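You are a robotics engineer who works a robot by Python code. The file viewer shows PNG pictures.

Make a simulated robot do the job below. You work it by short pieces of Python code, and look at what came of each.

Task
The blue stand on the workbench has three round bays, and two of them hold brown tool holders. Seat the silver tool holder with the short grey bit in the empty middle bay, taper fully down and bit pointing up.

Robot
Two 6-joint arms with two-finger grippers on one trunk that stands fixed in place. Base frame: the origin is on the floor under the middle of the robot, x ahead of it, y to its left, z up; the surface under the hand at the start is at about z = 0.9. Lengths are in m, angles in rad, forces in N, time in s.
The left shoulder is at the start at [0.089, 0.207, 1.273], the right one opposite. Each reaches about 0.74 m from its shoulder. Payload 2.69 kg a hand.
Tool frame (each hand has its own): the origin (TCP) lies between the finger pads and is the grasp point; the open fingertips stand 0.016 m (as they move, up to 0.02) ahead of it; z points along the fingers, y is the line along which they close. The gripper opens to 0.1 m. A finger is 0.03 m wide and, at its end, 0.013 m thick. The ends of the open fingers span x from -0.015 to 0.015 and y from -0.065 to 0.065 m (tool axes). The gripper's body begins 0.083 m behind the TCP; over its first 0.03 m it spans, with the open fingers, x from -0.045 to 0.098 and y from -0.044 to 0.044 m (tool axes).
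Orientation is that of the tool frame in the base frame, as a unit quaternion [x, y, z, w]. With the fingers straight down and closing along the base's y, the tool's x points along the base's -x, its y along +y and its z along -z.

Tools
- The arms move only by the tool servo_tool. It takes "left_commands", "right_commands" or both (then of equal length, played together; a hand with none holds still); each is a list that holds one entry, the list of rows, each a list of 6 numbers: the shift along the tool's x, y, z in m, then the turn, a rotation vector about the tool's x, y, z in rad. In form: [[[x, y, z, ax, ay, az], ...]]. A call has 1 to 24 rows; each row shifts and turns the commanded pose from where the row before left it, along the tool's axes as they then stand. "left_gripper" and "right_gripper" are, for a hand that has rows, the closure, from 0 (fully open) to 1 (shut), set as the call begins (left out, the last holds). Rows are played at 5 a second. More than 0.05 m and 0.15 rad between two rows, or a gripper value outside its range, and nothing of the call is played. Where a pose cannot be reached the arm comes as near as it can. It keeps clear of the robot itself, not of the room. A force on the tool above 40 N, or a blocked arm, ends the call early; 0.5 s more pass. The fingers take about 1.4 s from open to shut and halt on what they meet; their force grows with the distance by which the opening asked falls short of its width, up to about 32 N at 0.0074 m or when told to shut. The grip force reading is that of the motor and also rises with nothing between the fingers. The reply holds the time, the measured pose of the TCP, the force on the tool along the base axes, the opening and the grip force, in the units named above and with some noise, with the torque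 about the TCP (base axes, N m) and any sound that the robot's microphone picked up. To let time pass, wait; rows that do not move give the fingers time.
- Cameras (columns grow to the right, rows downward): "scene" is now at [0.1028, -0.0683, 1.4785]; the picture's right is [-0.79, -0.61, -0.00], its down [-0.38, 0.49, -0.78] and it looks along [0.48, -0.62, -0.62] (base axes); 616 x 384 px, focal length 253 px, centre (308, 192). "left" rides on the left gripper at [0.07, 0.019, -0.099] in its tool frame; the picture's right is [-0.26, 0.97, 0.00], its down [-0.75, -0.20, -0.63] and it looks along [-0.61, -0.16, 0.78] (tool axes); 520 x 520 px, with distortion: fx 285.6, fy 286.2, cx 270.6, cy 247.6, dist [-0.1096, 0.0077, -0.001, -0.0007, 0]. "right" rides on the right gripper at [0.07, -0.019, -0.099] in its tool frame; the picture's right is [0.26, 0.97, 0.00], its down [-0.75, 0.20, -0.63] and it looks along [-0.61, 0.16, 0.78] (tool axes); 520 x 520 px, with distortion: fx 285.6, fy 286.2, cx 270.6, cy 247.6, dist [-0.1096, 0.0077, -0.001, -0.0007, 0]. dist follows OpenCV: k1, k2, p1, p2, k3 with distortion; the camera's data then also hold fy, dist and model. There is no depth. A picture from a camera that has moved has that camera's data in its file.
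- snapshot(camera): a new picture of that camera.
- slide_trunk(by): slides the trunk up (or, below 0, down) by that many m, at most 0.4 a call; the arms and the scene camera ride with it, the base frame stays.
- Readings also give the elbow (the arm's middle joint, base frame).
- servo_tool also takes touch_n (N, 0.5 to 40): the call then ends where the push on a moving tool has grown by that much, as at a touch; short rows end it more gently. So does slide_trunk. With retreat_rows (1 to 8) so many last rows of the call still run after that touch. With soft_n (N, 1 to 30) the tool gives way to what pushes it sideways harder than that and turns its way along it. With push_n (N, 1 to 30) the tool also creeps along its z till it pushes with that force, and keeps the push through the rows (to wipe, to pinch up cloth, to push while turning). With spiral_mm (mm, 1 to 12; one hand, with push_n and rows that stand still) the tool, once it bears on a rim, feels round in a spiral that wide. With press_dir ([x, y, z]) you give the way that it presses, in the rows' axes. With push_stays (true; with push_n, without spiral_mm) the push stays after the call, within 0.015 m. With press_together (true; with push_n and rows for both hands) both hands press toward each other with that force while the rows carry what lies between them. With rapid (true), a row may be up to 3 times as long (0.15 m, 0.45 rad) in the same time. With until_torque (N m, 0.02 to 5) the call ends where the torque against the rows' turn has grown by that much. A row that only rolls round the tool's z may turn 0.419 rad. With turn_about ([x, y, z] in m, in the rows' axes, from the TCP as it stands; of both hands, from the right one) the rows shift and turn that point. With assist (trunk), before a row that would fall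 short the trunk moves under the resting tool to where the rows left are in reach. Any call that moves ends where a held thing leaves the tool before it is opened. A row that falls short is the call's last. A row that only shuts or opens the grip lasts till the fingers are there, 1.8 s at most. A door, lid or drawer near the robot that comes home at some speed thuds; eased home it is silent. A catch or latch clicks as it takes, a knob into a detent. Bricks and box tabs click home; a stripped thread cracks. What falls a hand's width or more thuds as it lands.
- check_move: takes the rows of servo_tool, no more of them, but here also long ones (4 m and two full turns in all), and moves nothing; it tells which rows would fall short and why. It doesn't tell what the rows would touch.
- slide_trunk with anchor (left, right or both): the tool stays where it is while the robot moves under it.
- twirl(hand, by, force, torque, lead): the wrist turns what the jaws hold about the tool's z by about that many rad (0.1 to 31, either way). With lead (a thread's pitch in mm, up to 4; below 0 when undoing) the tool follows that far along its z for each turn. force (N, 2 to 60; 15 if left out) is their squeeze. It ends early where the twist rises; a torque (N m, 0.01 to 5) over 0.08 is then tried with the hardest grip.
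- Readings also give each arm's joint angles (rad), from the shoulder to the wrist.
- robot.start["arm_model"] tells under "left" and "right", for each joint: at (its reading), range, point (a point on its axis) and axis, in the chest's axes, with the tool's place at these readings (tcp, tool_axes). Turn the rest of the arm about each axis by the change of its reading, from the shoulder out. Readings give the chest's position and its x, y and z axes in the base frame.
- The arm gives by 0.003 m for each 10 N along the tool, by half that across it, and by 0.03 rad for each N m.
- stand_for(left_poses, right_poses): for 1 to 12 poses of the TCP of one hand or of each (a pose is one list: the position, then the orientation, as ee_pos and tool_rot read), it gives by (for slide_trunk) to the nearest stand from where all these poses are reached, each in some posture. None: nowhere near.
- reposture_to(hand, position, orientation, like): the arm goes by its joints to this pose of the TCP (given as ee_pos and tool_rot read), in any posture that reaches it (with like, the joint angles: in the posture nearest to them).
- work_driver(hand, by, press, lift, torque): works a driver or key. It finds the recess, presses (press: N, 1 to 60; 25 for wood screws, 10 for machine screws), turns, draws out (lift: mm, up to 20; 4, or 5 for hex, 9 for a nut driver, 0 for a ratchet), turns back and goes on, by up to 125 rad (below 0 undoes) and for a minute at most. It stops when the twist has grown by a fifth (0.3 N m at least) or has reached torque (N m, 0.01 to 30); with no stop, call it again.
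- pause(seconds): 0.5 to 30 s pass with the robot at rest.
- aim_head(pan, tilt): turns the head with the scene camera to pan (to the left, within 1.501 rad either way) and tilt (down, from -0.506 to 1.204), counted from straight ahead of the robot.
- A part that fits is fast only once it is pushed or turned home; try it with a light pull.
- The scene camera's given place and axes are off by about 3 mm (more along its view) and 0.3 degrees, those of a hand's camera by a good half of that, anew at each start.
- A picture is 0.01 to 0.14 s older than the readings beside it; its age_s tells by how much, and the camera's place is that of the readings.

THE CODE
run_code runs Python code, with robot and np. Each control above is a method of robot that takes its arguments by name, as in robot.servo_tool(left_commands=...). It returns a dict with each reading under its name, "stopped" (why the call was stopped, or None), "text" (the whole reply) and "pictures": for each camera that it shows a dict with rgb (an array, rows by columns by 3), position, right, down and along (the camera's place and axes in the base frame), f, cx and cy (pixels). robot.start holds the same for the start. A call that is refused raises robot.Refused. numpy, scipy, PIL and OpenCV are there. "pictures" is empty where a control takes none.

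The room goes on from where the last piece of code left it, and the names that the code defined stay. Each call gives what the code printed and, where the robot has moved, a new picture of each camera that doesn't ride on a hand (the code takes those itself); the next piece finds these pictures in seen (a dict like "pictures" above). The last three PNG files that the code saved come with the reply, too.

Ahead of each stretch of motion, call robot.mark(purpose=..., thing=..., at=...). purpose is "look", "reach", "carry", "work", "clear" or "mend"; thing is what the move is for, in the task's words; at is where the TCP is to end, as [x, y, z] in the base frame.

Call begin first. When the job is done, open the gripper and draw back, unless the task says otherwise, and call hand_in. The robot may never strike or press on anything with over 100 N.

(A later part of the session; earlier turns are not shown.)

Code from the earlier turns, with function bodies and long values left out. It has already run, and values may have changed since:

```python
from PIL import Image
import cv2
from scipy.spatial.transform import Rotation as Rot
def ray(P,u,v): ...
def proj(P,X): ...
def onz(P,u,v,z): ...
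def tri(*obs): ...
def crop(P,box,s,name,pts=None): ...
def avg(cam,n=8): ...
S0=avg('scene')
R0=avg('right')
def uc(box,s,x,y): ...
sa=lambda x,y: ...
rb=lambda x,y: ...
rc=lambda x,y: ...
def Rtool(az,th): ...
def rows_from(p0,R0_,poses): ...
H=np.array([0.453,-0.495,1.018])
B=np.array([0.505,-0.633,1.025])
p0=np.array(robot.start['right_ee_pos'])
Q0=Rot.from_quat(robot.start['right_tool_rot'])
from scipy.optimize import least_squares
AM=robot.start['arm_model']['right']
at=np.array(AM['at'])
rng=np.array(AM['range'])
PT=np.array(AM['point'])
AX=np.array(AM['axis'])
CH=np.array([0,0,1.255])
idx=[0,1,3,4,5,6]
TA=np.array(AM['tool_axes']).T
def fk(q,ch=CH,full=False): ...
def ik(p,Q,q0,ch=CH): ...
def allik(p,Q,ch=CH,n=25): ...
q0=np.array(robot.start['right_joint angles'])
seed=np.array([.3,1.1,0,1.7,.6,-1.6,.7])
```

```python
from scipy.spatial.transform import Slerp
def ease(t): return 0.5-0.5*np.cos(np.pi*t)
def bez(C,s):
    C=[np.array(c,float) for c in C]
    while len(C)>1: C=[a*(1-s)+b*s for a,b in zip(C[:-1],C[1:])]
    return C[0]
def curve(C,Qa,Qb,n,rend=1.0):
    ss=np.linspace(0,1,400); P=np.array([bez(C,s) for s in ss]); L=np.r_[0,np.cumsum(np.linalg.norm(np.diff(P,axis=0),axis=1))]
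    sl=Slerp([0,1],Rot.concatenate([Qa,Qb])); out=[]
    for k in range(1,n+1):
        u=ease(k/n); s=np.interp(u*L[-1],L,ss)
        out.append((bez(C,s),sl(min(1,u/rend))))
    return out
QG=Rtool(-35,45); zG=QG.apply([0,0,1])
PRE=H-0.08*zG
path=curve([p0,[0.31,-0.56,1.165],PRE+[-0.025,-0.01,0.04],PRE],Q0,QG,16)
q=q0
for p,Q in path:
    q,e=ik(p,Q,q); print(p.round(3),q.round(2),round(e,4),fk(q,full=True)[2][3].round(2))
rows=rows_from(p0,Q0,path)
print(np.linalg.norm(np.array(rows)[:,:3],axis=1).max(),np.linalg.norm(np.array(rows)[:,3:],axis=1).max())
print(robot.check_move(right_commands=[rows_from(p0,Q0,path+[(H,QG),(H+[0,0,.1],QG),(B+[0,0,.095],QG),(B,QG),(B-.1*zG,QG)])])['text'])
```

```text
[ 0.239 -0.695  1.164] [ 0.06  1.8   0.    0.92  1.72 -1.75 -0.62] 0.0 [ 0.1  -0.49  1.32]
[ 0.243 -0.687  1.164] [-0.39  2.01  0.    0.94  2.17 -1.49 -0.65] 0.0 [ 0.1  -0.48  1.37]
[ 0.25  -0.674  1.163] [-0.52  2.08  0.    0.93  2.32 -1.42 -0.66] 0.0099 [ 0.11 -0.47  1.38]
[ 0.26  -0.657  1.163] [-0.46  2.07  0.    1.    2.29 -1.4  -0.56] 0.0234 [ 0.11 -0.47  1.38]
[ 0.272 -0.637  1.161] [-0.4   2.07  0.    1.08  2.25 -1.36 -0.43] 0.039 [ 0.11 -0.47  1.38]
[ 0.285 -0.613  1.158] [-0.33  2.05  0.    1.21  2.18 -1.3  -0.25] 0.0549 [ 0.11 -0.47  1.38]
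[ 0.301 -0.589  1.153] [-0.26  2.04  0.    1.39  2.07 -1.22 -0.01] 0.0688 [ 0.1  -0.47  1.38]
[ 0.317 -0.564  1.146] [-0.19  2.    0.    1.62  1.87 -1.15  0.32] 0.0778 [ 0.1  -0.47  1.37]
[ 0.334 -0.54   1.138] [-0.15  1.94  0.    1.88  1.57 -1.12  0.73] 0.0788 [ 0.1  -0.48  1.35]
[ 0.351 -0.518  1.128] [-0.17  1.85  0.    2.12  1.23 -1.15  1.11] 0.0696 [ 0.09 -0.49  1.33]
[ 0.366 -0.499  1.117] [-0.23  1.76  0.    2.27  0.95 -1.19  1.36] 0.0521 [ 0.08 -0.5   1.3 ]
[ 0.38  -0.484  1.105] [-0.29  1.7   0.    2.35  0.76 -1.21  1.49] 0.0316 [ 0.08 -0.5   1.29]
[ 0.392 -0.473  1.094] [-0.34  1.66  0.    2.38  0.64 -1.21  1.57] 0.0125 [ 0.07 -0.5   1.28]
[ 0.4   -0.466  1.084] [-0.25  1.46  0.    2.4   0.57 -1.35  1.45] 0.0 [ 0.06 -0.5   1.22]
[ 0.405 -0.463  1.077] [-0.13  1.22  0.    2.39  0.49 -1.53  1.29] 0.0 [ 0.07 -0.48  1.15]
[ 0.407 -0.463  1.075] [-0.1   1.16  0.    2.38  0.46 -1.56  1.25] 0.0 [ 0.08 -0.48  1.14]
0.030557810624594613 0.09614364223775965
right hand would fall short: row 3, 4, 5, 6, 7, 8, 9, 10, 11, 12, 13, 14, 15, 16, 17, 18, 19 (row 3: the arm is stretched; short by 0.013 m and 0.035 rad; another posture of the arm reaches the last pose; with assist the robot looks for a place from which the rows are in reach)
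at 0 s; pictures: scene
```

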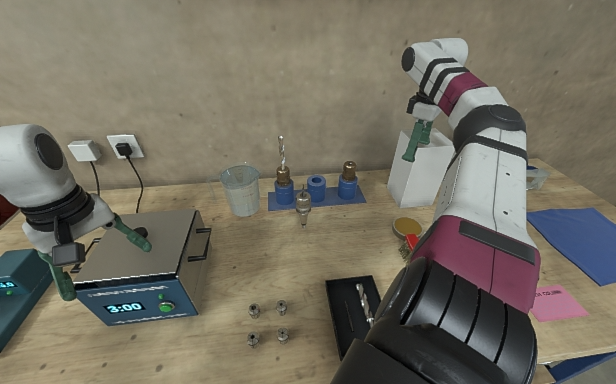

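```python
def jac_min(q):
    p,R=fk(q);J=[]
    for i in idx:
        d=np.array(q,float);d[i]+=1e-3;pp,RR=fk(d)
        J.append(np.r_[(pp-p),0.3*cv2.Rodrigues(RR@R.T)[0].ravel()]/1e-3)
    return np.linalg.svd(np.array(J))[1][-1]
for az,th,d in [(-35,45,.08),(-38,42,.08),(-40,40,.075)]:
    QG=Rtool(az,th); zG=QG.apply([0,0,1]); PRE=H-d*zG
    qp,e=ik(PRE,QG,seed); print(az,th,qp.round(2),e)
    for w in [np.zeros(7),np.array([.4,-.05,0,0,0,0,0])]:
        qs=[bez([q0,(q0+qp)/2+w,qp],ease(k/14)) for k in range(0,15)]
        for q in qs[::2]:
            p,R,pts=fk(q,full=True); print('   ',p.round(3),R[:,2].round(2),round(jac_min(q),4),pts[3].round(2))
        print()
```

```text
-35 45 [-0.1   1.16  0.    2.38  0.46 -1.56  1.25] 1.1076333828427393e-06
    [ 0.238 -0.697  1.165] [-0.  0. -1.] 0.0134 [ 0.11 -0.49  1.31]
    [ 0.244 -0.697  1.153] [-0.05 -0.04 -1.  ] 0.016 [ 0.11 -0.49  1.3 ]
    [ 0.266 -0.691  1.122] [-0.13 -0.16 -0.98] 0.0243 [ 0.11 -0.5   1.28]
    [ 0.306 -0.667  1.084] [-0.12 -0.34 -0.93] 0.0364 [ 0.1  -0.5   1.24]
    [ 0.355 -0.614  1.056] [ 0.06 -0.47 -0.88] 0.0455 [ 0.1  -0.49  1.2 ]
    [ 0.391 -0.542  1.053] [ 0.32 -0.49 -0.82] 0.0442 [ 0.09 -0.49  1.17]
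    [ 0.405 -0.484  1.066] [ 0.51 -0.43 -0.74] 0.0374 [ 0.08 -0.48  1.15]
    [ 0.407 -0.463  1.075] [ 0.58 -0.41 -0.71] 0.0342 [ 0.08 -0.48  1.14]

    [ 0.238 -0.697  1.165] [-0.  0. -1.] 0.0134 [ 0.11 -0.49  1.31]
    [ 0.254 -0.694  1.157] [-0.01 -0.03 -1.  ] 0.0164 [ 0.11 -0.49  1.3 ]
    [ 0.301 -0.681  1.139] [-0.01 -0.15 -0.99] 0.0255 [ 0.12 -0.5   1.28]
    [ 0.364 -0.648  1.121] [ 0.07 -0.32 -0.95] 0.0387 [ 0.13 -0.5   1.25]
    [ 0.413 -0.591  1.104] [ 0.24 -0.44 -0.86] 0.0481 [ 0.13 -0.49  1.21]
    [ 0.427 -0.527  1.087] [ 0.43 -0.46 -0.78] 0.0456 [ 0.11 -0.48  1.17]
    [ 0.415 -0.479  1.077] [ 0.54 -0.43 -0.72] 0.0378 [ 0.09 -0.48  1.15]
    [ 0.407 -0.463  1.075] [ 0.58 -0.41 -0.71] 0.0342 [ 0.08 -0.48  1.14]

-38 42 [-0.    1.12  0.    2.36  0.51 -1.69  1.23] 3.657307615692928e-12
    [ 0.238 -0.697  1.165] [-0.  0. -1.] 0.0134 [ 0.11 -0.49  1.31]
    [ 0.245 -0.695  1.153] [-0.05 -0.03 -1.  ] 0.0162 [ 0.11 -0.49  1.3 ]
    [ 0.268 -0.686  1.12 ] [-0.13 -0.13 -0.98] 0.025 [ 0.11 -0.5   1.28]
    [ 0.308 -0.658  1.083] [-0.13 -0.29 -0.95] 0.0379 [ 0.11 -0.5   1.24]
    [ 0.357 -0.604  1.057] [ 0.03 -0.43 -0.9 ] 0.048 [ 0.11 -0.49  1.2 ]
    [ 0.393 -0.535  1.056] [ 0.27 -0.46 -0.84] 0.0473 [ 0.1  -0.48  1.16]
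    [ 0.408 -0.482  1.069] [ 0.46 -0.43 -0.78] 0.0407 [ 0.1  -0.47  1.14]
    [ 0.411 -0.462  1.077] [ 0.53 -0.41 -0.74] 0.0375 [ 0.1  -0.47  1.13]

    [ 0.238 -0.697  1.165] [-0.  0. -1.] 0.0134 [ 0.11 -0.49  1.31]
    [ 0.255 -0.693  1.157] [-0.01 -0.02 -1.  ] 0.0165 [ 0.11 -0.49  1.3 ]
    [ 0.303 -0.675  1.138] [-0.01 -0.12 -0.99] 0.0262 [ 0.12 -0.5   1.28]
    [ 0.366 -0.638  1.121] [ 0.06 -0.27 -0.96] 0.0401 [ 0.13 -0.49  1.24]
    [ 0.415 -0.581  1.106] [ 0.21 -0.4  -0.89] 0.0504 [ 0.14 -0.49  1.2 ]
    [ 0.429 -0.52   1.091] [ 0.38 -0.44 -0.81] 0.0486 [ 0.13 -0.48  1.16]
    [ 0.418 -0.477  1.081] [ 0.49 -0.42 -0.76] 0.041 [ 0.11 -0.47  1.14]
    [ 0.411 -0.462  1.077] [ 0.53 -0.41 -0.74] 0.0375 [ 0.1  -0.47  1.13]

-40 40 [ 0.07  1.07  0.    2.32  0.53 -1.76  1.21] 6.430194770771775e-15
    [ 0.238 -0.697  1.165] [-0.  0. -1.] 0.0134 [ 0.11 -0.49  1.31]
    [ 0.245 -0.695  1.152] [-0.05 -0.02 -1.  ] 0.0163 [ 0.11 -0.49  1.3 ]
    [ 0.268 -0.683  1.118] [-0.13 -0.11 -0.99] 0.0255 [ 0.11 -0.5   1.28]
    [ 0.309 -0.653  1.08 ] [-0.14 -0.26 -0.96] 0.0393 [ 0.11 -0.5   1.24]
    [ 0.359 -0.599  1.054] [ 0.01 -0.4  -0.92] 0.0508 [ 0.12 -0.49  1.19]
    [ 0.396 -0.533  1.054] [ 0.24 -0.45 -0.86] 0.0514 [ 0.11 -0.48  1.15]
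    [ 0.413 -0.482  1.068] [ 0.43 -0.43 -0.8 ] 0.0453 [ 0.11 -0.47  1.13]
    [ 0.416 -0.464  1.075] [ 0.49 -0.41 -0.77] 0.0422 [ 0.11 -0.46  1.12]

    [ 0.238 -0.697  1.165] [-0.  0. -1.] 0.0134 [ 0.11 -0.49  1.31]
    [ 0.255 -0.692  1.156] [-0.01 -0.02 -1.  ] 0.0166 [ 0.11 -0.49  1.3 ]
    [ 0.304 -0.672  1.136] [-0.01 -0.1  -1.  ] 0.0267 [ 0.12 -0.5   1.28]
    [ 0.368 -0.633  1.118] [ 0.05 -0.24 -0.97] 0.0414 [ 0.14 -0.49  1.24]
    [ 0.417 -0.576  1.103] [ 0.2  -0.37 -0.91] 0.0532 [ 0.15 -0.49  1.2 ]
    [ 0.432 -0.517  1.089] [ 0.35 -0.42 -0.84] 0.0527 [ 0.14 -0.48  1.16]
    [ 0.423 -0.477  1.079] [ 0.46 -0.42 -0.78] 0.0456 [ 0.12 -0.47  1.13]
    [ 0.416 -0.464  1.075] [ 0.49 -0.41 -0.77] 0.0422 [ 0.11 -0.46  1.12]
at 0 s; pictures: none, as the robot has not moved
```

```python
HP=np.array([[x,y,z] for x in(-.015,.015) for y in(-.068,-.05,.05,.068) for z in(.018,-.01,-.04,-.08)]+[[x,y,z] for x in(-.045,.1) for y in(-.05,.05) for z in(-.08,-.12)])
OB=np.array([[.453,-.495,z,rr] for z,rr in[(1.066,.003),(1.05,.003),(1.04,.003),(1.02,.024),(1.0,.024)]]+[[.4275,-.710,1.02,.025]])
def clear(p,R):
    W=HP@R.T+p
    return (np.linalg.norm(W[:,None]-OB[None,:,:3],axis=2)-OB[:,3]).min()
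QG=Rtool(-38,42); zG=QG.apply([0,0,1]); PRE=H-.08*zG
qp,e=ik(PRE,QG,seed)
qv,e2=ik(H-.14*zG+[0,-.01,0],Rtool(-42,35),seed); print(qv,e2)
for w,v in [([.45,1.5,0,1.5,1.25,-1.8,0],qv),([.35,1.55,0,1.6,1.25,-1.75,0.1],[.2,1.4,0,2.3,.75,-1.7,1.15])]:
    qs=[bez([q0,w,v,qp],ease(k/16)) for k in range(0,17)]
    for q in qs:
        p,R,pts=fk(q,full=True); print('   ',p.round(3),R[:,2].round(2),round(jac_min(q),4),pts[3].round(2),round(clear(p,R),3))
    print()
```

```text
[-0.0958  1.7148  0.      2.4699  0.9751 -1.4689  1.7   ] 0.009182053283274117
    [ 0.238 -0.697  1.165] [-0.  0. -1.] 0.0134 [ 0.11 -0.49  1.31] 0.194
    [ 0.242 -0.696  1.164] [-0. -0. -1.] 0.0141 [ 0.11 -0.49  1.31] 0.19
    [ 0.255 -0.692  1.16 ] [-0.01 -0.02 -1.  ] 0.0161 [ 0.11 -0.49  1.31] 0.178
    [ 0.275 -0.684  1.157] [-0.01 -0.06 -1.  ] 0.0193 [ 0.11 -0.49  1.3 ] 0.161
    [ 0.3   -0.674  1.154] [-0.01 -0.12 -0.99] 0.0233 [ 0.12 -0.5   1.29] 0.144
    [ 0.328 -0.659  1.154] [ 0.01 -0.21 -0.98] 0.0272 [ 0.12 -0.5   1.28] 0.131
    [ 0.356 -0.638  1.153] [ 0.06 -0.31 -0.95] 0.0298 [ 0.12 -0.5   1.28] 0.119
    [ 0.379 -0.611  1.15 ] [ 0.12 -0.39 -0.91] 0.0303 [ 0.12 -0.5   1.27] 0.086
    [ 0.397 -0.578  1.142] [ 0.21 -0.45 -0.87] 0.029 [ 0.11 -0.5   1.26] 0.054
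    [ 0.406 -0.543  1.13 ] [ 0.29 -0.46 -0.84] 0.027 [ 0.11 -0.5   1.25] 0.028
    [ 0.41  -0.512  1.118] [ 0.37 -0.45 -0.81] 0.0256 [ 0.1  -0.5   1.23] 0.032
    [ 0.41  -0.488  1.107] [ 0.44 -0.43 -0.79] 0.0257 [ 0.1  -0.5   1.21] 0.042
    [ 0.41  -0.473  1.098] [ 0.49 -0.42 -0.77] 0.0275 [ 0.1  -0.49  1.19] 0.052
    [ 0.41  -0.465  1.091] [ 0.51 -0.41 -0.76] 0.0305 [ 0.1  -0.49  1.17] 0.056
    [ 0.41  -0.463  1.084] [ 0.52 -0.41 -0.75] 0.0339 [ 0.1  -0.48  1.15] 0.057
    [ 0.411 -0.462  1.079] [ 0.53 -0.41 -0.74] 0.0365 [ 0.1  -0.47  1.13] 0.056
    [ 0.411 -0.462  1.077] [ 0.53 -0.41 -0.74] 0.0375 [ 0.1  -0.47  1.13] 0.056

    [ 0.238 -0.697  1.165] [-0.  0. -1.] 0.0134 [ 0.11 -0.49  1.31] 0.194
    [ 0.242 -0.696  1.164] [-0.   -0.01 -1.  ] 0.014 [ 0.11 -0.49  1.31] 0.19
    [ 0.254 -0.692  1.161] [-0.01 -0.03 -1.  ] 0.016 [ 0.11 -0.49  1.31] 0.179
    [ 0.274 -0.685  1.156] [-0.02 -0.07 -1.  ] 0.0193 [ 0.11 -0.49  1.3 ] 0.162
    [ 0.299 -0.674  1.152] [-0.02 -0.14 -0.99] 0.0236 [ 0.11 -0.5   1.29] 0.143
    [ 0.329 -0.657  1.148] [-0.   -0.22 -0.98] 0.0284 [ 0.12 -0.5   1.28] 0.125
    [ 0.358 -0.635  1.145] [ 0.05 -0.31 -0.95] 0.0329 [ 0.12 -0.5   1.27] 0.114
    [ 0.385 -0.608  1.142] [ 0.13 -0.39 -0.91] 0.0361 [ 0.13 -0.5   1.25] 0.077
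    [ 0.407 -0.577  1.138] [ 0.22 -0.45 -0.87] 0.0375 [ 0.13 -0.5   1.23] 0.047
    [ 0.421 -0.545  1.133] [ 0.32 -0.47 -0.82] 0.0373 [ 0.13 -0.49  1.22] 0.023
    [ 0.427 -0.517  1.126] [ 0.4  -0.47 -0.78] 0.0363 [ 0.12 -0.49  1.2 ] 0.027
    [ 0.428 -0.495  1.118] [ 0.47 -0.46 -0.76] 0.0353 [ 0.12 -0.49  1.18] 0.04
    [ 0.424 -0.479  1.107] [ 0.51 -0.44 -0.74] 0.0351 [ 0.11 -0.48  1.16] 0.053
    [ 0.42  -0.47   1.097] [ 0.52 -0.43 -0.74] 0.0355 [ 0.11 -0.48  1.15] 0.057
    [ 0.415 -0.465  1.087] [ 0.53 -0.42 -0.74] 0.0364 [ 0.1  -0.47  1.14] 0.055
    [ 0.412 -0.463  1.08 ] [ 0.53 -0.41 -0.74] 0.0372 [ 0.1  -0.47  1.13] 0.055
    [ 0.411 -0.462  1.077] [ 0.53 -0.41 -0.74] 0.0375 [ 0.1  -0.47  1.13] 0.056
at 0 s; pictures: none, as the robot has not moved
```

```python
from scipy.optimize import minimize
def mk(x,n=16):
    a=np.zeros(7);b=np.zeros(7);a[idx]=x[:6];b[idx]=x[6:]
    return [bez([q0,q0+(qp-q0)/3+a,q0+(qp-q0)*2/3+b,qp],ease(k/n)) for k in range(0,n+1)]
def res(x):
    qs=mk(x,14); F=[fk(q) for q in qs]; P=np.array([f[0] for f in F])
    c=np.array([clear(*f) for f in F]); j=np.array([jac_min(q) for q in qs[4:]])
    return np.r_[0.03*x, 8*np.maximum(0,.052-c), 8*np.maximum(0,.028-j), np.diff(P,axis=0).ravel(), 3*np.maximum(0,np.diff(P[:,2])), 3*np.maximum(0,np.linspace(1.15,1.075,15)-P[:,2])]
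s=least_squares(res,np.zeros(12),max_nfev=30); print(s.x)
qs=mk(s.x,16); path=[]
for q in qs:
    p,R,pts=fk(q,full=True); path.append((p,Rot.from_matrix(R))); print('   ',p.round(3),R[:,2].round(2),q.round(2),round(jac_min(q),4),pts[3].round(2),round(clear(p,R),3))
path=path[1:]
rows=rows_from(p0,Q0,path)
print(np.linalg.norm(np.array(rows)[:,:3],axis=1).max(),np.linalg.norm(np.array(rows)[:,3:],axis=1).max())
print(robot.check_move(right_commands=[rows_from(p0,Q0,path+[(H,QG),(H+[0,0,.1],QG),(B+[0,0,.095],QG),(B,QG),(B-.1*zG,QG)])])['text'])
```

```text
[ 0.2142  0.0041  0.1207  0.405  -0.2898 -0.0348  0.0931  0.2435  0.6157  0.1767 -0.416  -0.1625]
    [ 0.238 -0.697  1.165] [-0.  0. -1.] [ 0.17  1.75  0.    0.89  1.61 -1.82 -0.64] 0.0134 [ 0.11 -0.49  1.31] 0.194
    [ 0.241 -0.694  1.163] [-0.    0.01 -1.  ] [ 0.18  1.75  0.    0.9   1.61 -1.82 -0.63] 0.0142 [ 0.11 -0.49  1.31] 0.189
    [ 0.251 -0.683  1.158] [-0.02  0.03 -1.  ] [ 0.19  1.73  0.    0.96  1.61 -1.84 -0.57] 0.0165 [ 0.11 -0.49  1.31] 0.176
    [ 0.265 -0.666  1.151] [-0.05  0.04 -1.  ] [ 0.2   1.7   0.    1.05  1.61 -1.87 -0.49] 0.0203 [ 0.11 -0.49  1.3 ] 0.159
    [ 0.28  -0.644  1.144] [-0.1   0.03 -0.99] [ 0.22  1.67  0.    1.17  1.59 -1.91 -0.39] 0.0252 [ 0.11 -0.5   1.29] 0.141
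    [ 0.295 -0.622  1.138] [-0.15 -0.01 -0.99] [ 0.23  1.64  0.    1.33  1.55 -1.95 -0.26] 0.0302 [ 0.12 -0.5   1.28] 0.128
    [ 0.308 -0.6    1.133] [-0.19 -0.11 -0.98] [ 0.23  1.61  0.    1.52  1.49 -1.99 -0.11] 0.0342 [ 0.12 -0.5   1.27] 0.123
    [ 0.321 -0.579  1.129] [-0.19 -0.23 -0.95] [ 0.22  1.57  0.    1.71  1.4  -2.01  0.05] 0.0359 [ 0.12 -0.5   1.26] 0.124
    [ 0.334 -0.559  1.124] [-0.13 -0.36 -0.92] [ 0.2   1.53  0.    1.9   1.28 -2.02  0.22] 0.0349 [ 0.12 -0.5   1.25] 0.105
    [ 0.348 -0.538  1.119] [-0.03 -0.45 -0.89] [ 0.17  1.48  0.    2.07  1.15 -2.    0.4 ] 0.032 [ 0.12 -0.5   1.24] 0.082
    [ 0.363 -0.516  1.113] [ 0.11 -0.5  -0.86] [ 0.14  1.42  0.    2.2   1.01 -1.97  0.58] 0.0289 [ 0.12 -0.49  1.22] 0.063
    [ 0.376 -0.497  1.106] [ 0.24 -0.5  -0.83] [ 0.1   1.36  0.    2.29  0.88 -1.92  0.75] 0.0273 [ 0.11 -0.49  1.2 ] 0.053
    [ 0.388 -0.481  1.098] [ 0.35 -0.48 -0.8 ] [ 0.07  1.29  0.    2.35  0.75 -1.86  0.9 ] 0.0279 [ 0.11 -0.49  1.18] 0.051
    [ 0.398 -0.471  1.091] [ 0.43 -0.45 -0.78] [ 0.04  1.22  0.    2.37  0.65 -1.8   1.04] 0.0304 [ 0.1  -0.48  1.16] 0.053
    [ 0.405 -0.465  1.084] [ 0.49 -0.43 -0.76] [ 0.02  1.17  0.    2.37  0.58 -1.74  1.14] 0.0337 [ 0.1  -0.48  1.14] 0.056
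    [ 0.409 -0.463  1.079] [ 0.52 -0.42 -0.75] [ 0.    1.13  0.    2.36  0.53 -1.7   1.21] 0.0365 [ 0.1  -0.47  1.13] 0.056
    [ 0.411 -0.462  1.077] [ 0.53 -0.41 -0.74] [-0.    1.12  0.    2.36  0.51 -1.69  1.23] 0.0375 [ 0.1  -0.47  1.13] 0.056
0.027477220841944837 0.20314553484697434
every row is in reach
at 0 s; pictures: scene
```

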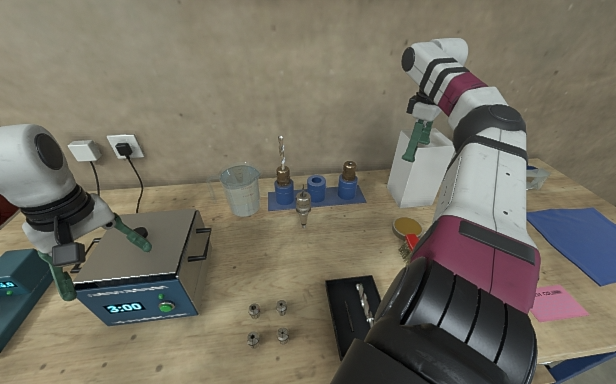

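```python
def res(x):
    qs=np.array(mk(x,14)); F=[fk(q) for q in qs]; P=np.array([f[0] for f in F])
    c=np.array([clear(*f) for f in F]); j=np.array([jac_min(q) for q in qs[4:]])
    dr=np.array([cv2.Rodrigues(a[1].T@b[1])[0].ravel() for a,b in zip(F[:-1],F[1:])])
    return np.r_[0.03*x, 6*np.maximum(0,.046-c), 8*np.maximum(0,.024-j), np.diff(P,axis=0).ravel(), .5*dr.ravel(), 3*np.maximum(0,np.diff(P[:,2])), 3*np.maximum(0,np.linspace(1.15,1.075,15)-P[:,2]), np.maximum(0,-1.88-qs[:,5]),np.maximum(0,qs[:,3]-2.42)]
s=least_squares(res,np.zeros(12),max_nfev=40); print(s.x)
qs=mk(s.x,18); path=[]
for q in qs:
    p,R,pts=fk(q,full=True); path.append((p,Rot.from_matrix(R))); print('   ',p.round(3),R[:,2].round(2),q.round(2),round(jac_min(q),4),pts[3].round(2),round(clear(p,R),3))
path=path[1:]
rows=rows_from(p0,Q0,path)
print(np.linalg.norm(np.array(rows)[:,:3],axis=1).max(),np.linalg.norm(np.array(rows)[:,3:],axis=1).max())
print(robot.check_move(right_commands=[rows_from(p0,Q0,path+[(H,QG),(H+[0,0,.1],QG),(B+[0,0,.095],QG),(B,QG),(B-.1*zG,QG)])])['text'])
```

```text
[0.1208 0.1211 0.2622 0.4038 0.2675 0.4359 0.2292 0.4146 0.152  0.6261 0.2651 0.3025]
    [ 0.238 -0.697  1.165] [-0.  0. -1.] [ 0.17  1.75  0.    0.89  1.61 -1.82 -0.64] 0.0134 [ 0.11 -0.49  1.31] 0.194
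    [ 0.243 -0.696  1.164] [ 0. -0. -1.] [ 0.17  1.75  0.    0.9   1.61 -1.81 -0.62] 0.0139 [ 0.11 -0.49  1.31] 0.19
    [ 0.256 -0.691  1.163] [ 0.02 -0.02 -1.  ] [ 0.18  1.74  0.    0.95  1.61 -1.79 -0.55] 0.0154 [ 0.11 -0.49  1.31] 0.179
    [ 0.277 -0.683  1.161] [ 0.04 -0.03 -1.  ] [ 0.18  1.74  0.    1.03  1.62 -1.76 -0.44] 0.0178 [ 0.11 -0.49  1.31] 0.162
    [ 0.303 -0.669  1.159] [ 0.07 -0.05 -1.  ] [ 0.19  1.73  0.    1.14  1.62 -1.72 -0.29] 0.0206 [ 0.11 -0.49  1.31] 0.144
    [ 0.331 -0.649  1.158] [ 0.11 -0.07 -0.99] [ 0.2   1.72  0.    1.26  1.61 -1.68 -0.13] 0.0235 [ 0.11 -0.49  1.3 ] 0.128
    [ 0.357 -0.626  1.157] [ 0.15 -0.09 -0.98] [ 0.21  1.7   0.    1.39  1.6  -1.63  0.05] 0.0261 [ 0.11 -0.49  1.3 ] 0.116
    [ 0.379 -0.599  1.156] [ 0.19 -0.12 -0.98] [ 0.22  1.69  0.    1.52  1.57 -1.6   0.23] 0.0282 [ 0.11 -0.5   1.3 ] 0.089
    [ 0.397 -0.573  1.152] [ 0.22 -0.14 -0.97] [ 0.22  1.67  0.    1.65  1.52 -1.57  0.41] 0.0299 [ 0.11 -0.5   1.29] 0.07
    [ 0.409 -0.549  1.146] [ 0.25 -0.17 -0.95] [ 0.22  1.64  0.    1.78  1.45 -1.55  0.57] 0.0312 [ 0.12 -0.5   1.28] 0.059
    [ 0.418 -0.528  1.138] [ 0.29 -0.21 -0.94] [ 0.2   1.59  0.    1.89  1.36 -1.55  0.72] 0.0326 [ 0.12 -0.5   1.27] 0.051
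    [ 0.424 -0.511  1.127] [ 0.33 -0.24 -0.91] [ 0.18  1.54  0.    2.    1.24 -1.56  0.85] 0.034 [ 0.12 -0.5   1.25] 0.045
    [ 0.427 -0.497  1.116] [ 0.37 -0.28 -0.89] [ 0.16  1.47  0.    2.09  1.11 -1.57  0.95] 0.0354 [ 0.12 -0.5   1.23] 0.047
    [ 0.427 -0.485  1.105] [ 0.41 -0.31 -0.85] [ 0.12  1.39  0.    2.17  0.97 -1.6   1.04] 0.0365 [ 0.12 -0.49  1.21] 0.05
    [ 0.425 -0.476  1.095] [ 0.45 -0.34 -0.82] [ 0.09  1.31  0.    2.24  0.83 -1.62  1.11] 0.0372 [ 0.11 -0.49  1.18] 0.053
    [ 0.421 -0.469  1.087] [ 0.49 -0.37 -0.79] [ 0.05  1.24  0.    2.29  0.7  -1.65  1.17] 0.0375 [ 0.11 -0.48  1.16] 0.05
    [ 0.416 -0.465  1.082] [ 0.51 -0.39 -0.77] [ 0.02  1.17  0.    2.33  0.6  -1.67  1.2 ] 0.0375 [ 0.1  -0.48  1.14] 0.052
    [ 0.412 -0.463  1.079] [ 0.52 -0.41 -0.75] [ 0.01  1.13  0.    2.35  0.54 -1.69  1.23] 0.0375 [ 0.1  -0.47  1.13] 0.055
    [ 0.411 -0.462  1.077] [ 0.53 -0.41 -0.74] [-0.    1.12  0.    2.36  0.51 -1.69  1.23] 0.0375 [ 0.1  -0.47  1.13] 0.056
0.03542105924382864 0.07809511007117916
every row is in reach
at 0 s; pictures: scene
```

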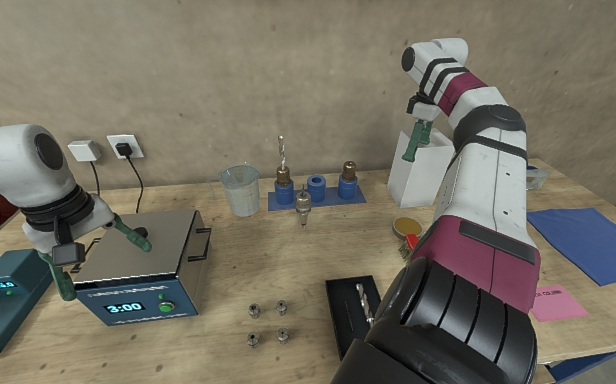

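```python
robot.mark(purpose='reach',thing='silver tool holder',at=H.tolist())
o=robot.servo_tool(right_commands=[rows],right_gripper=0.0)
print(o['text'])
cmd=path[-1]
R1=avg('right'); S1=avg('scene')
crop(R1,(0,0,520,520),2,'a.png',proj(R1,[[.453,-.495,1.028],[.453,-.495,.9],[.5053,-.6329,.9785]]))
```

```text
clock: 4.1
left_ee_pos: [0.5235, -0.0661, 1.124]
left_tool_rot: [0.0, 1.0, 0.0, 0.0]
left_force: [0.0, 0.2, -0.1]
left_ft_torque: [0.0, 0.0, 0.01]
left_finger_gap: 0.1
left_gripper_force: 0.0
left_joint angles: [1.539, -0.103, 0.0, 0.583, -2.854, 1.988, -2.604]
left_elbow: [0.3542, 0.0951, 1.2569]
right_ee_pos: [0.4094, -0.4613, 1.0781]
right_tool_rot: [0.306, 0.882, -0.117, 0.337]
right_force: [1.0, -0.7, -0.8]
right_ft_torque: [0.02, 0.02, 0.04]
right_finger_gap: 0.0999
right_gripper_force: 0.0
right_joint angles: [0.007, 1.117, 0.0, 2.361, 0.518, -1.705, 1.237]
right_elbow: [0.0993, -0.471, 1.1318]
right joints allow a turn about the tool's z of: [1.745, -4.189]
trunk travel left (down, up): [-0.813, 0.127]
chest position: [-0.0001, 0.0, 1.255]
chest axes: [[1.0, 0.0, -0.0001], [0.0, 1.0, 0.0003], [0.0001, -0.0003, 1.0]]
head pan, tilt: [-0.913, 0.674]
at 4 s; pictures: scene, a.png
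```

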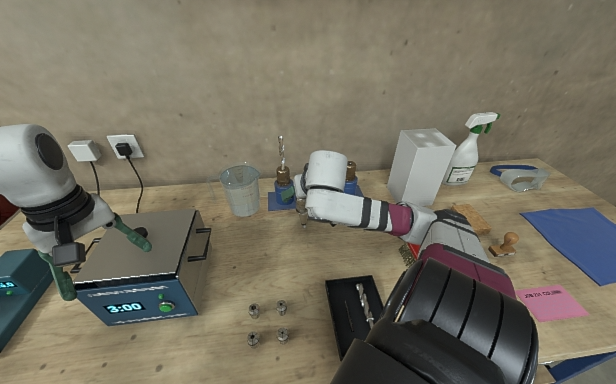

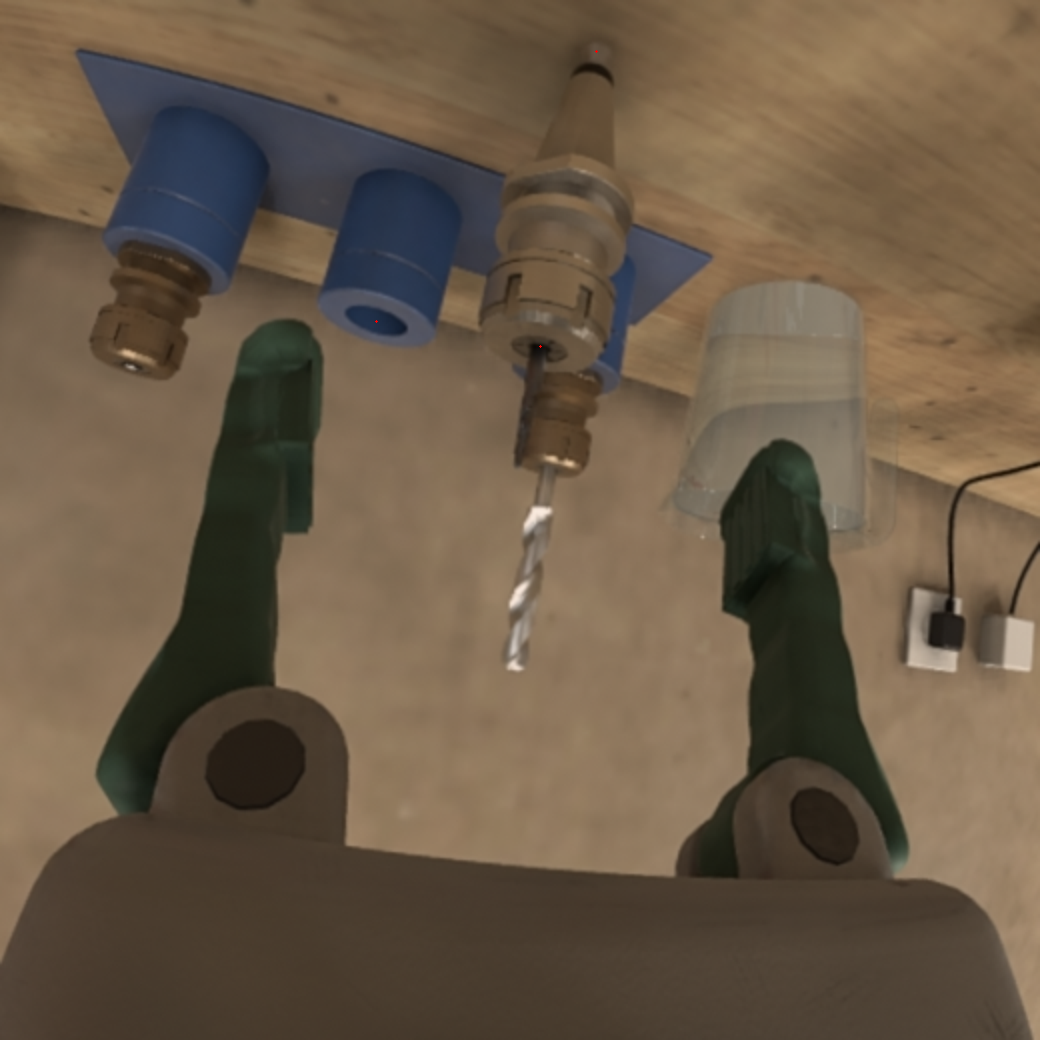

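```python
def circ(c,r,n=48): 
    a=np.linspace(0,2*np.pi,n,endpoint=False); return np.array(c)+np.c_[r*np.cos(a),r*np.sin(a),0*a]
crop(R1,(220,10,340,250),5,'a.png')
pts=np.vstack([circ([.453,-.495,z],r) for z,r in [(1.028,.021),(1.008,.021),(.993,.023),(.973,.023),(.9,.0055)]])
crop(R1,(220,10,340,250),5,'b.png',proj(R1,pts))
crop(R1,(140,110,240,190),10,'c.png',proj(R1,np.vstack([circ([.5053,-.6329,.9785],.016),circ([.5053,-.6329,.9785],.031)])))
```

```text
at 4 s; pictures: a.png, b.png, c.png
```

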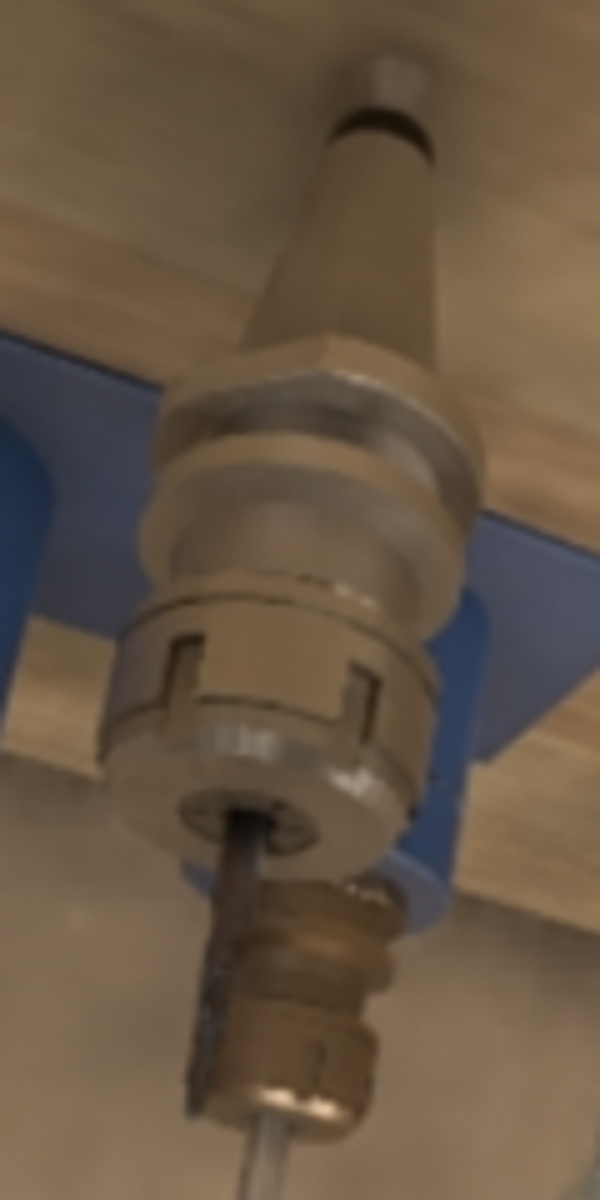

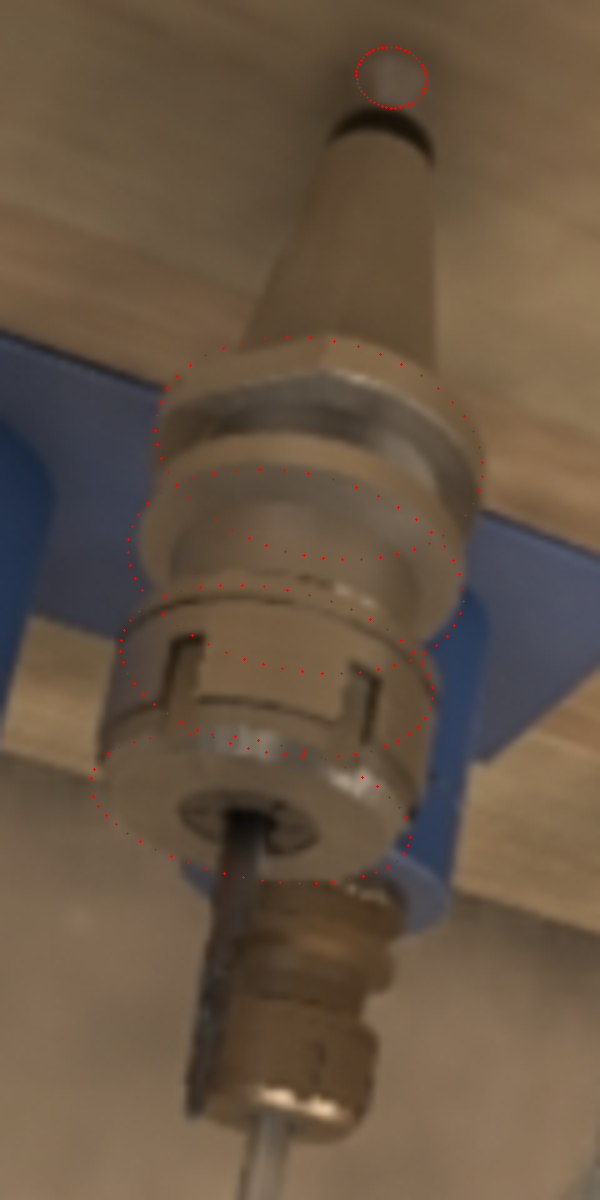

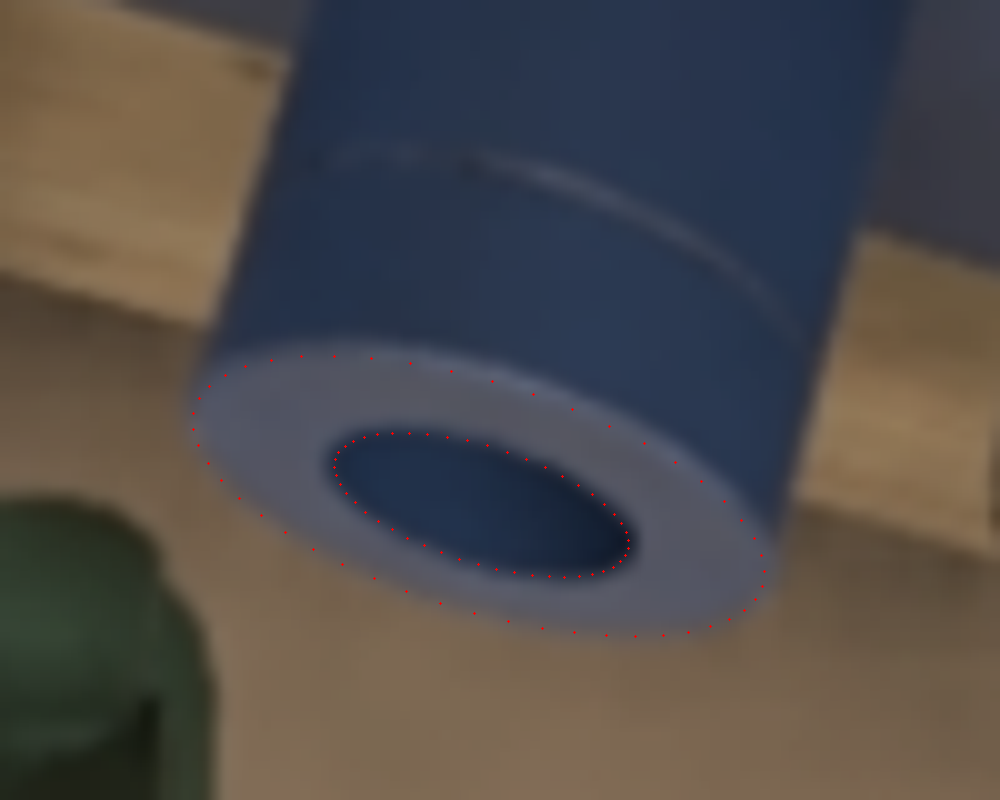

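```python
r1a=lambda x,y:(R1,*uc((220,10),5,x,y)); r1c=lambda x,y:(R1,*uc((140,110),10,x,y))
print('nut',tri(rc(603,917),r1a(250,823)),tri(sa(400,541),rc(603,917),r1a(250,823)))
print('stud',tri(rc(400,190),r1a(392,80)))
print('bay',tri(rb(489,677),r1c(481,504)),tri(sa(559,361),rb(489,677),r1c(481,504)))
def pose(o): return np.array(o['right_ee_pos']),Rot.from_quat(o['right_tool_rot'])
pm,Qm=pose(o); print(pm,cmd[0],(cmd[1].inv()*Qm).as_rotvec(), o['right_tool_rot'])
pad=np.array([[x,y,z] for y in(-.05,.05) for x in np.linspace(-.015,.015,7) for z in (-.02,0,.016)])
crop(R1,(100,140,440,330),4,'a.png',proj(R1,Qm.apply(pad)+pm))
print(Qm.inv().apply(R1['position']-pm))
```

```text
nut (array([ 0.4558, -0.4961,  1.0285]), [0.0008, 0.0008]) (array([ 0.454 , -0.4961,  1.0285]), [0.0022, 0.0021, 0.0007])
stud (array([ 0.4527, -0.4939,  0.9037]), [0.0016, 0.0016])
bay (array([ 0.5056, -0.6331,  0.9785]), [0.0006, 0.0006]) (array([ 0.5053, -0.633 ,  0.9784]), [0.0006, 0.0009, 0.0003])
[ 0.4094 -0.4613  1.0781] [ 0.4108 -0.462   1.0775] [0.0033 0.0031 0.0034] [0.306, 0.882, -0.117, 0.337]
[ 0.0685 -0.0189 -0.0995]
at 4 s; pictures: a.png
```

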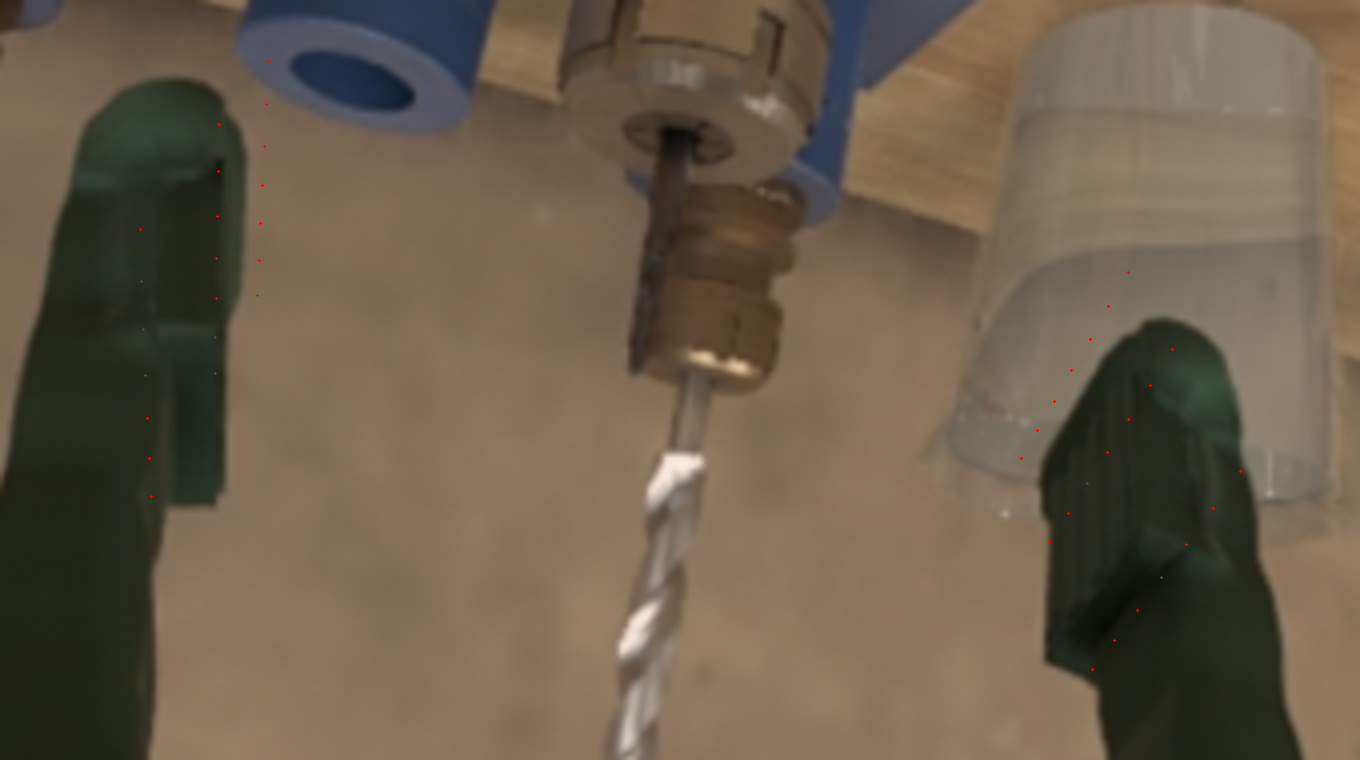

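```python
def camtool(P):
    # tool pose from the camera's pose
    Mc=np.array([P['right'],P['down'],P['along']]).T
    M0=Q0.inv().as_matrix()@np.array([R0['right'],R0['down'],R0['along']]).T
    Rt=Rot.from_matrix(Mc@M0.T); return np.array(P['position'])-Rt.apply([.07,-.019,-.099]),Rt
print(camtool(R0)[0],p0,camtool(R1)[0],pm, Q0.inv().apply(R0['position']-p0))
def ontoolx(P,pm,Qm,u,v,x):
    o_,d=ray(P,u,v); o_=Qm.inv().apply(o_-pm); d=Qm.inv().apply(d); return o_+d*(x-o_[0])/d[0]
for n,(x,y),X in [('Lrear+',(228,325),.015),('Lrear-',(224,497),-.015),('Rrear+',(1147,528),.015),('Rrear-',(1047,660),-.015),('Ltip',(246,170),0.003),('Rtip',(1085,395),0.0)]:
    print(n,ontoolx(R1,pm,Qm,*uc((100,140),4,x,y),X),ontoolx(R1,pm,Qm,*uc((100,140),4,x,y),X*.7))
for n,(x,y) in [('hubL',(255,764)),('hubR',(825,825))]:
    for X in (.015,.02,.025): print(n,ontoolx(R1,pm,Qm,*uc((0,0),2,x,y),X))
```

```text
[ 0.239  -0.6983  1.1666] [ 0.2379 -0.6974  1.1637] [ 0.4101 -0.4616  1.0796] [ 0.4094 -0.4613  1.0781] [ 0.0689 -0.0199 -0.1019]
Lrear+ [ 0.015  -0.0397 -0.03  ] [ 0.0105 -0.0414 -0.0242]
Lrear- [-0.015  -0.0434 -0.0182] [-0.0105 -0.0421 -0.0226]
Rrear+ [ 0.015   0.0356 -0.0315] [ 0.0105  0.0402 -0.0258]
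Rrear- [-0.015   0.0444 -0.0198] [-0.0105  0.041  -0.0241]
Ltip [ 0.003  -0.0511  0.0134] [ 0.0021 -0.0516  0.015 ]
Rtip [0.     0.0504 0.011 ] [0.     0.0504 0.011 ]
hubL [ 0.015  -0.031  -0.0775]
hubL [ 0.02   -0.0298 -0.0795]
hubL [ 0.025  -0.0287 -0.0816]
hubR [ 0.015   0.0269 -0.0776]
hubR [ 0.02    0.0226 -0.0797]
hubR [ 0.025   0.0183 -0.0817]
at 4 s; pictures: none, as the robot has not moved
```

```python
G=np.array([0.4541,-0.4953,1.018])
st=(pm+cmd[0])/2
path=curve([st,G],cmd[1],QG,8)
robot.mark(purpose='reach',thing='silver tool holder',at=G.tolist())
o=robot.servo_tool(right_commands=[rows_from(st,cmd[1],path)],right_gripper=0.3)
cmd=path[-1]
def show(o): print(o['stopped'],{k:v for k,v in o.items() if k.startswith('right') or k in('clock',)}, [l for l in o['text'].splitlines() if not l.startswith(('left','right_','chest','trunk','head','clock'))])
show(o)
R2=avg('right'); pm,Qm=pose(o)
pts=np.vstack([circ([G[0],G[1],z],r) for z,r in [(1.028,.021),(1.008,.021),(.993,.023),(.973,.023)]]+[[pm]])
crop(R2,(0,0,520,520),2,'a.png',proj(R2,pts))
```

```text
None {'clock': 6.0, 'right_ee_pos': [0.4557, -0.4971, 1.0191], 'right_tool_rot': [0.302, 0.884, -0.115, 0.338], 'right_force': [0.0, -0.3, -0.3], 'right_ft_torque': [0.02, 0.01, 0.03], 'right_finger_gap': 0.0697, 'right_gripper_force': 0.1, 'right_joint angles': [0.103, 0.855, 0.0, 2.009, 0.326, -1.531, 0.934], 'right_elbow': [0.127, -0.4269, 1.0703], "right joints allow a turn about the tool's z of": [1.92, -3.84]} ["right joints allow a turn about the tool's z of: [1.92, -3.84]"]
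at 6 s; pictures: scene, a.png
```

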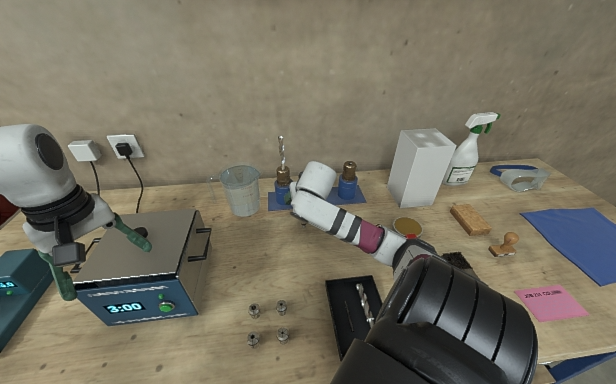

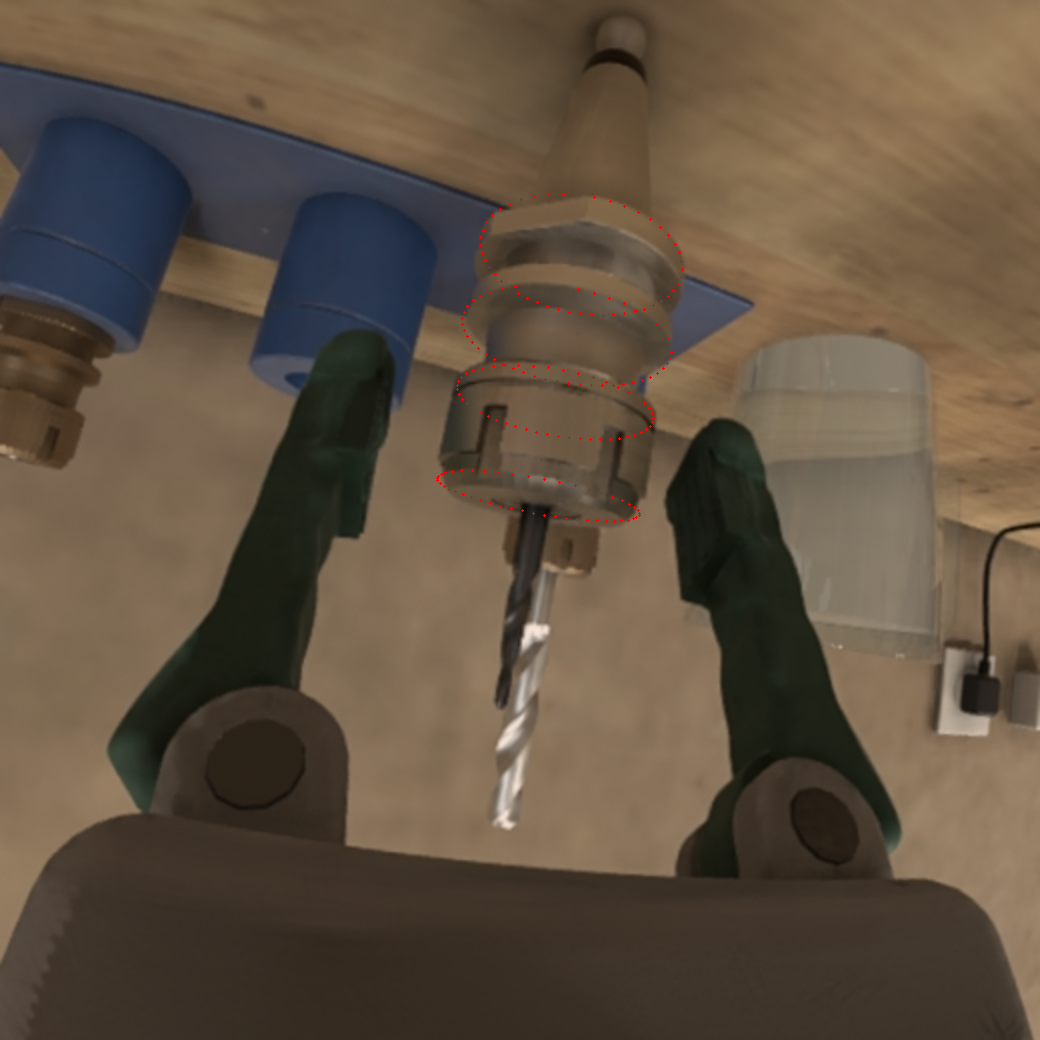

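```python
print(Qm.inv().apply(G-pm), Qm.inv().apply(R2['position']-pm))
padpts=[]
for sgn in(-1,1):
    hub=np.array([sgn*.029,-.078]); a=np.radians(10.3)*sgn
    for y,z,xs in [(.0413,-.024,(-.0105,0,.0105)),(.0507,.012,(0,))]:
        d=np.array([sgn*y,z])-hub; d=np.array([d[0]*np.cos(a)-d[1]*np.sin(a),d[0]*np.sin(a)+d[1]*np.cos(a)])+hub
        padpts+=[[x,*d] for x in xs]
crop(R2,(140,140,400,320),5,'a.png',proj(R2,Qm.apply(padpts)+pm))
```

```text
[ 0.0025  0.0004 -0.0008] [ 0.0683 -0.0177 -0.0997]
at 6 s; pictures: a.png
```

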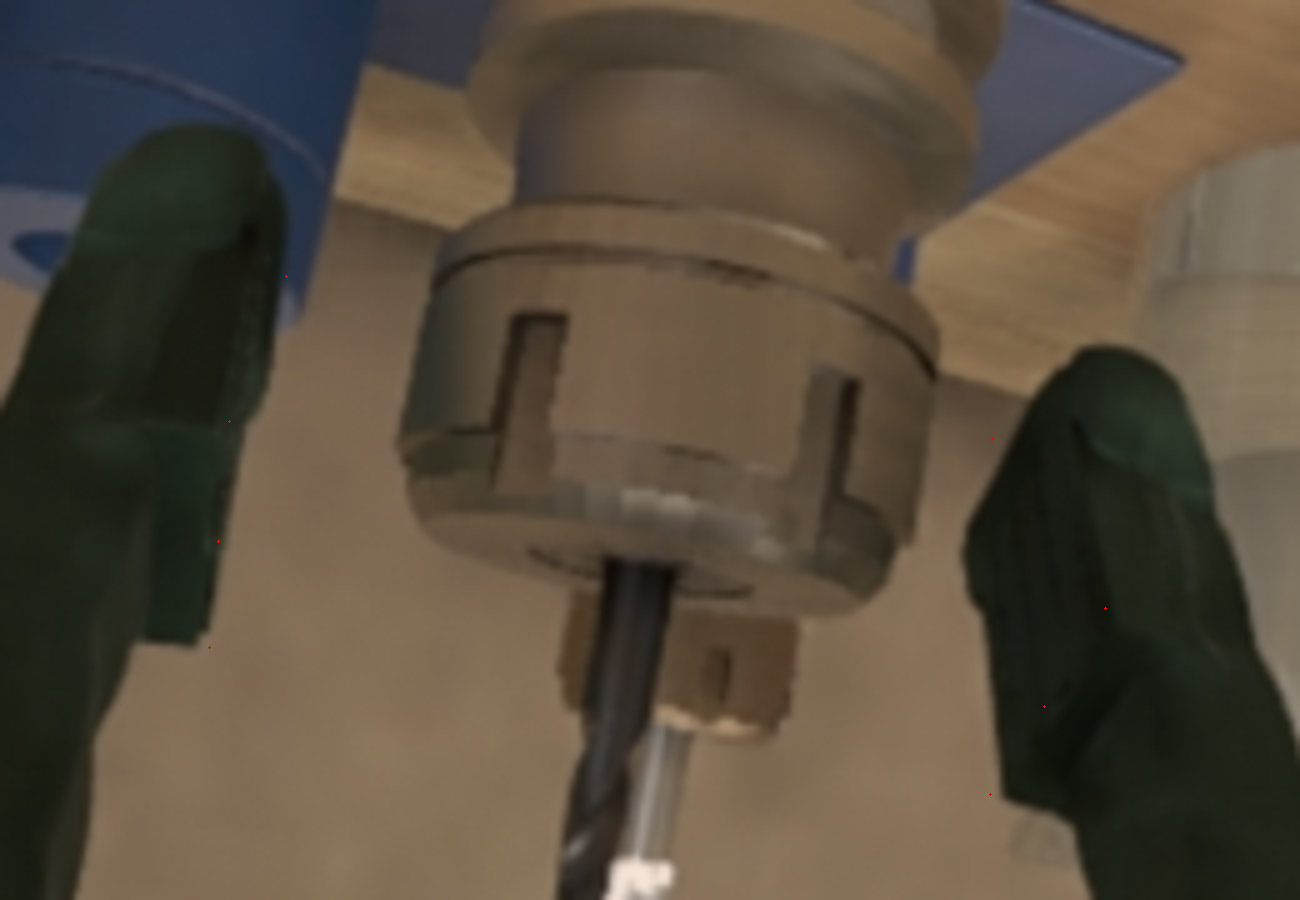

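```python
o=robot.servo_tool(right_commands=[[[0]*6]],right_gripper=1.0)
show(o)
R3=avg('right'); pm,Qm=pose(o)
pts=np.vstack([circ([G[0],G[1],z],r) for z,r in [(1.028,.021),(1.008,.021),(.993,.023),(.973,.023),(.9,.0055)]])
crop(R3,(0,0,520,520),2,'a.png',proj(R3,pts))
```

```text
None {'clock': 7.6, 'right_ee_pos': [0.4555, -0.4958, 1.0178], 'right_tool_rot': [0.304, 0.883, -0.117, 0.337], 'right_force': [-0.2, 0.7, 1.1], 'right_mean force': [-0.18, 0.04, 0.23], 'right_ft_torque': [-0.01, 0.01, -0.04], 'right_finger_gap': 0.0377, 'right_gripper_force': 31.4, 'right_joint angles': [0.105, 0.852, 0.0, 2.007, 0.323, -1.532, 0.935], 'right_elbow': [0.1219, -0.4274, 1.0712], "right joints allow a turn about the tool's z of": [1.92, -3.84]} ["right joints allow a turn about the tool's z of: [1.92, -3.84]"]
at 8 s; pictures: scene, a.png
```

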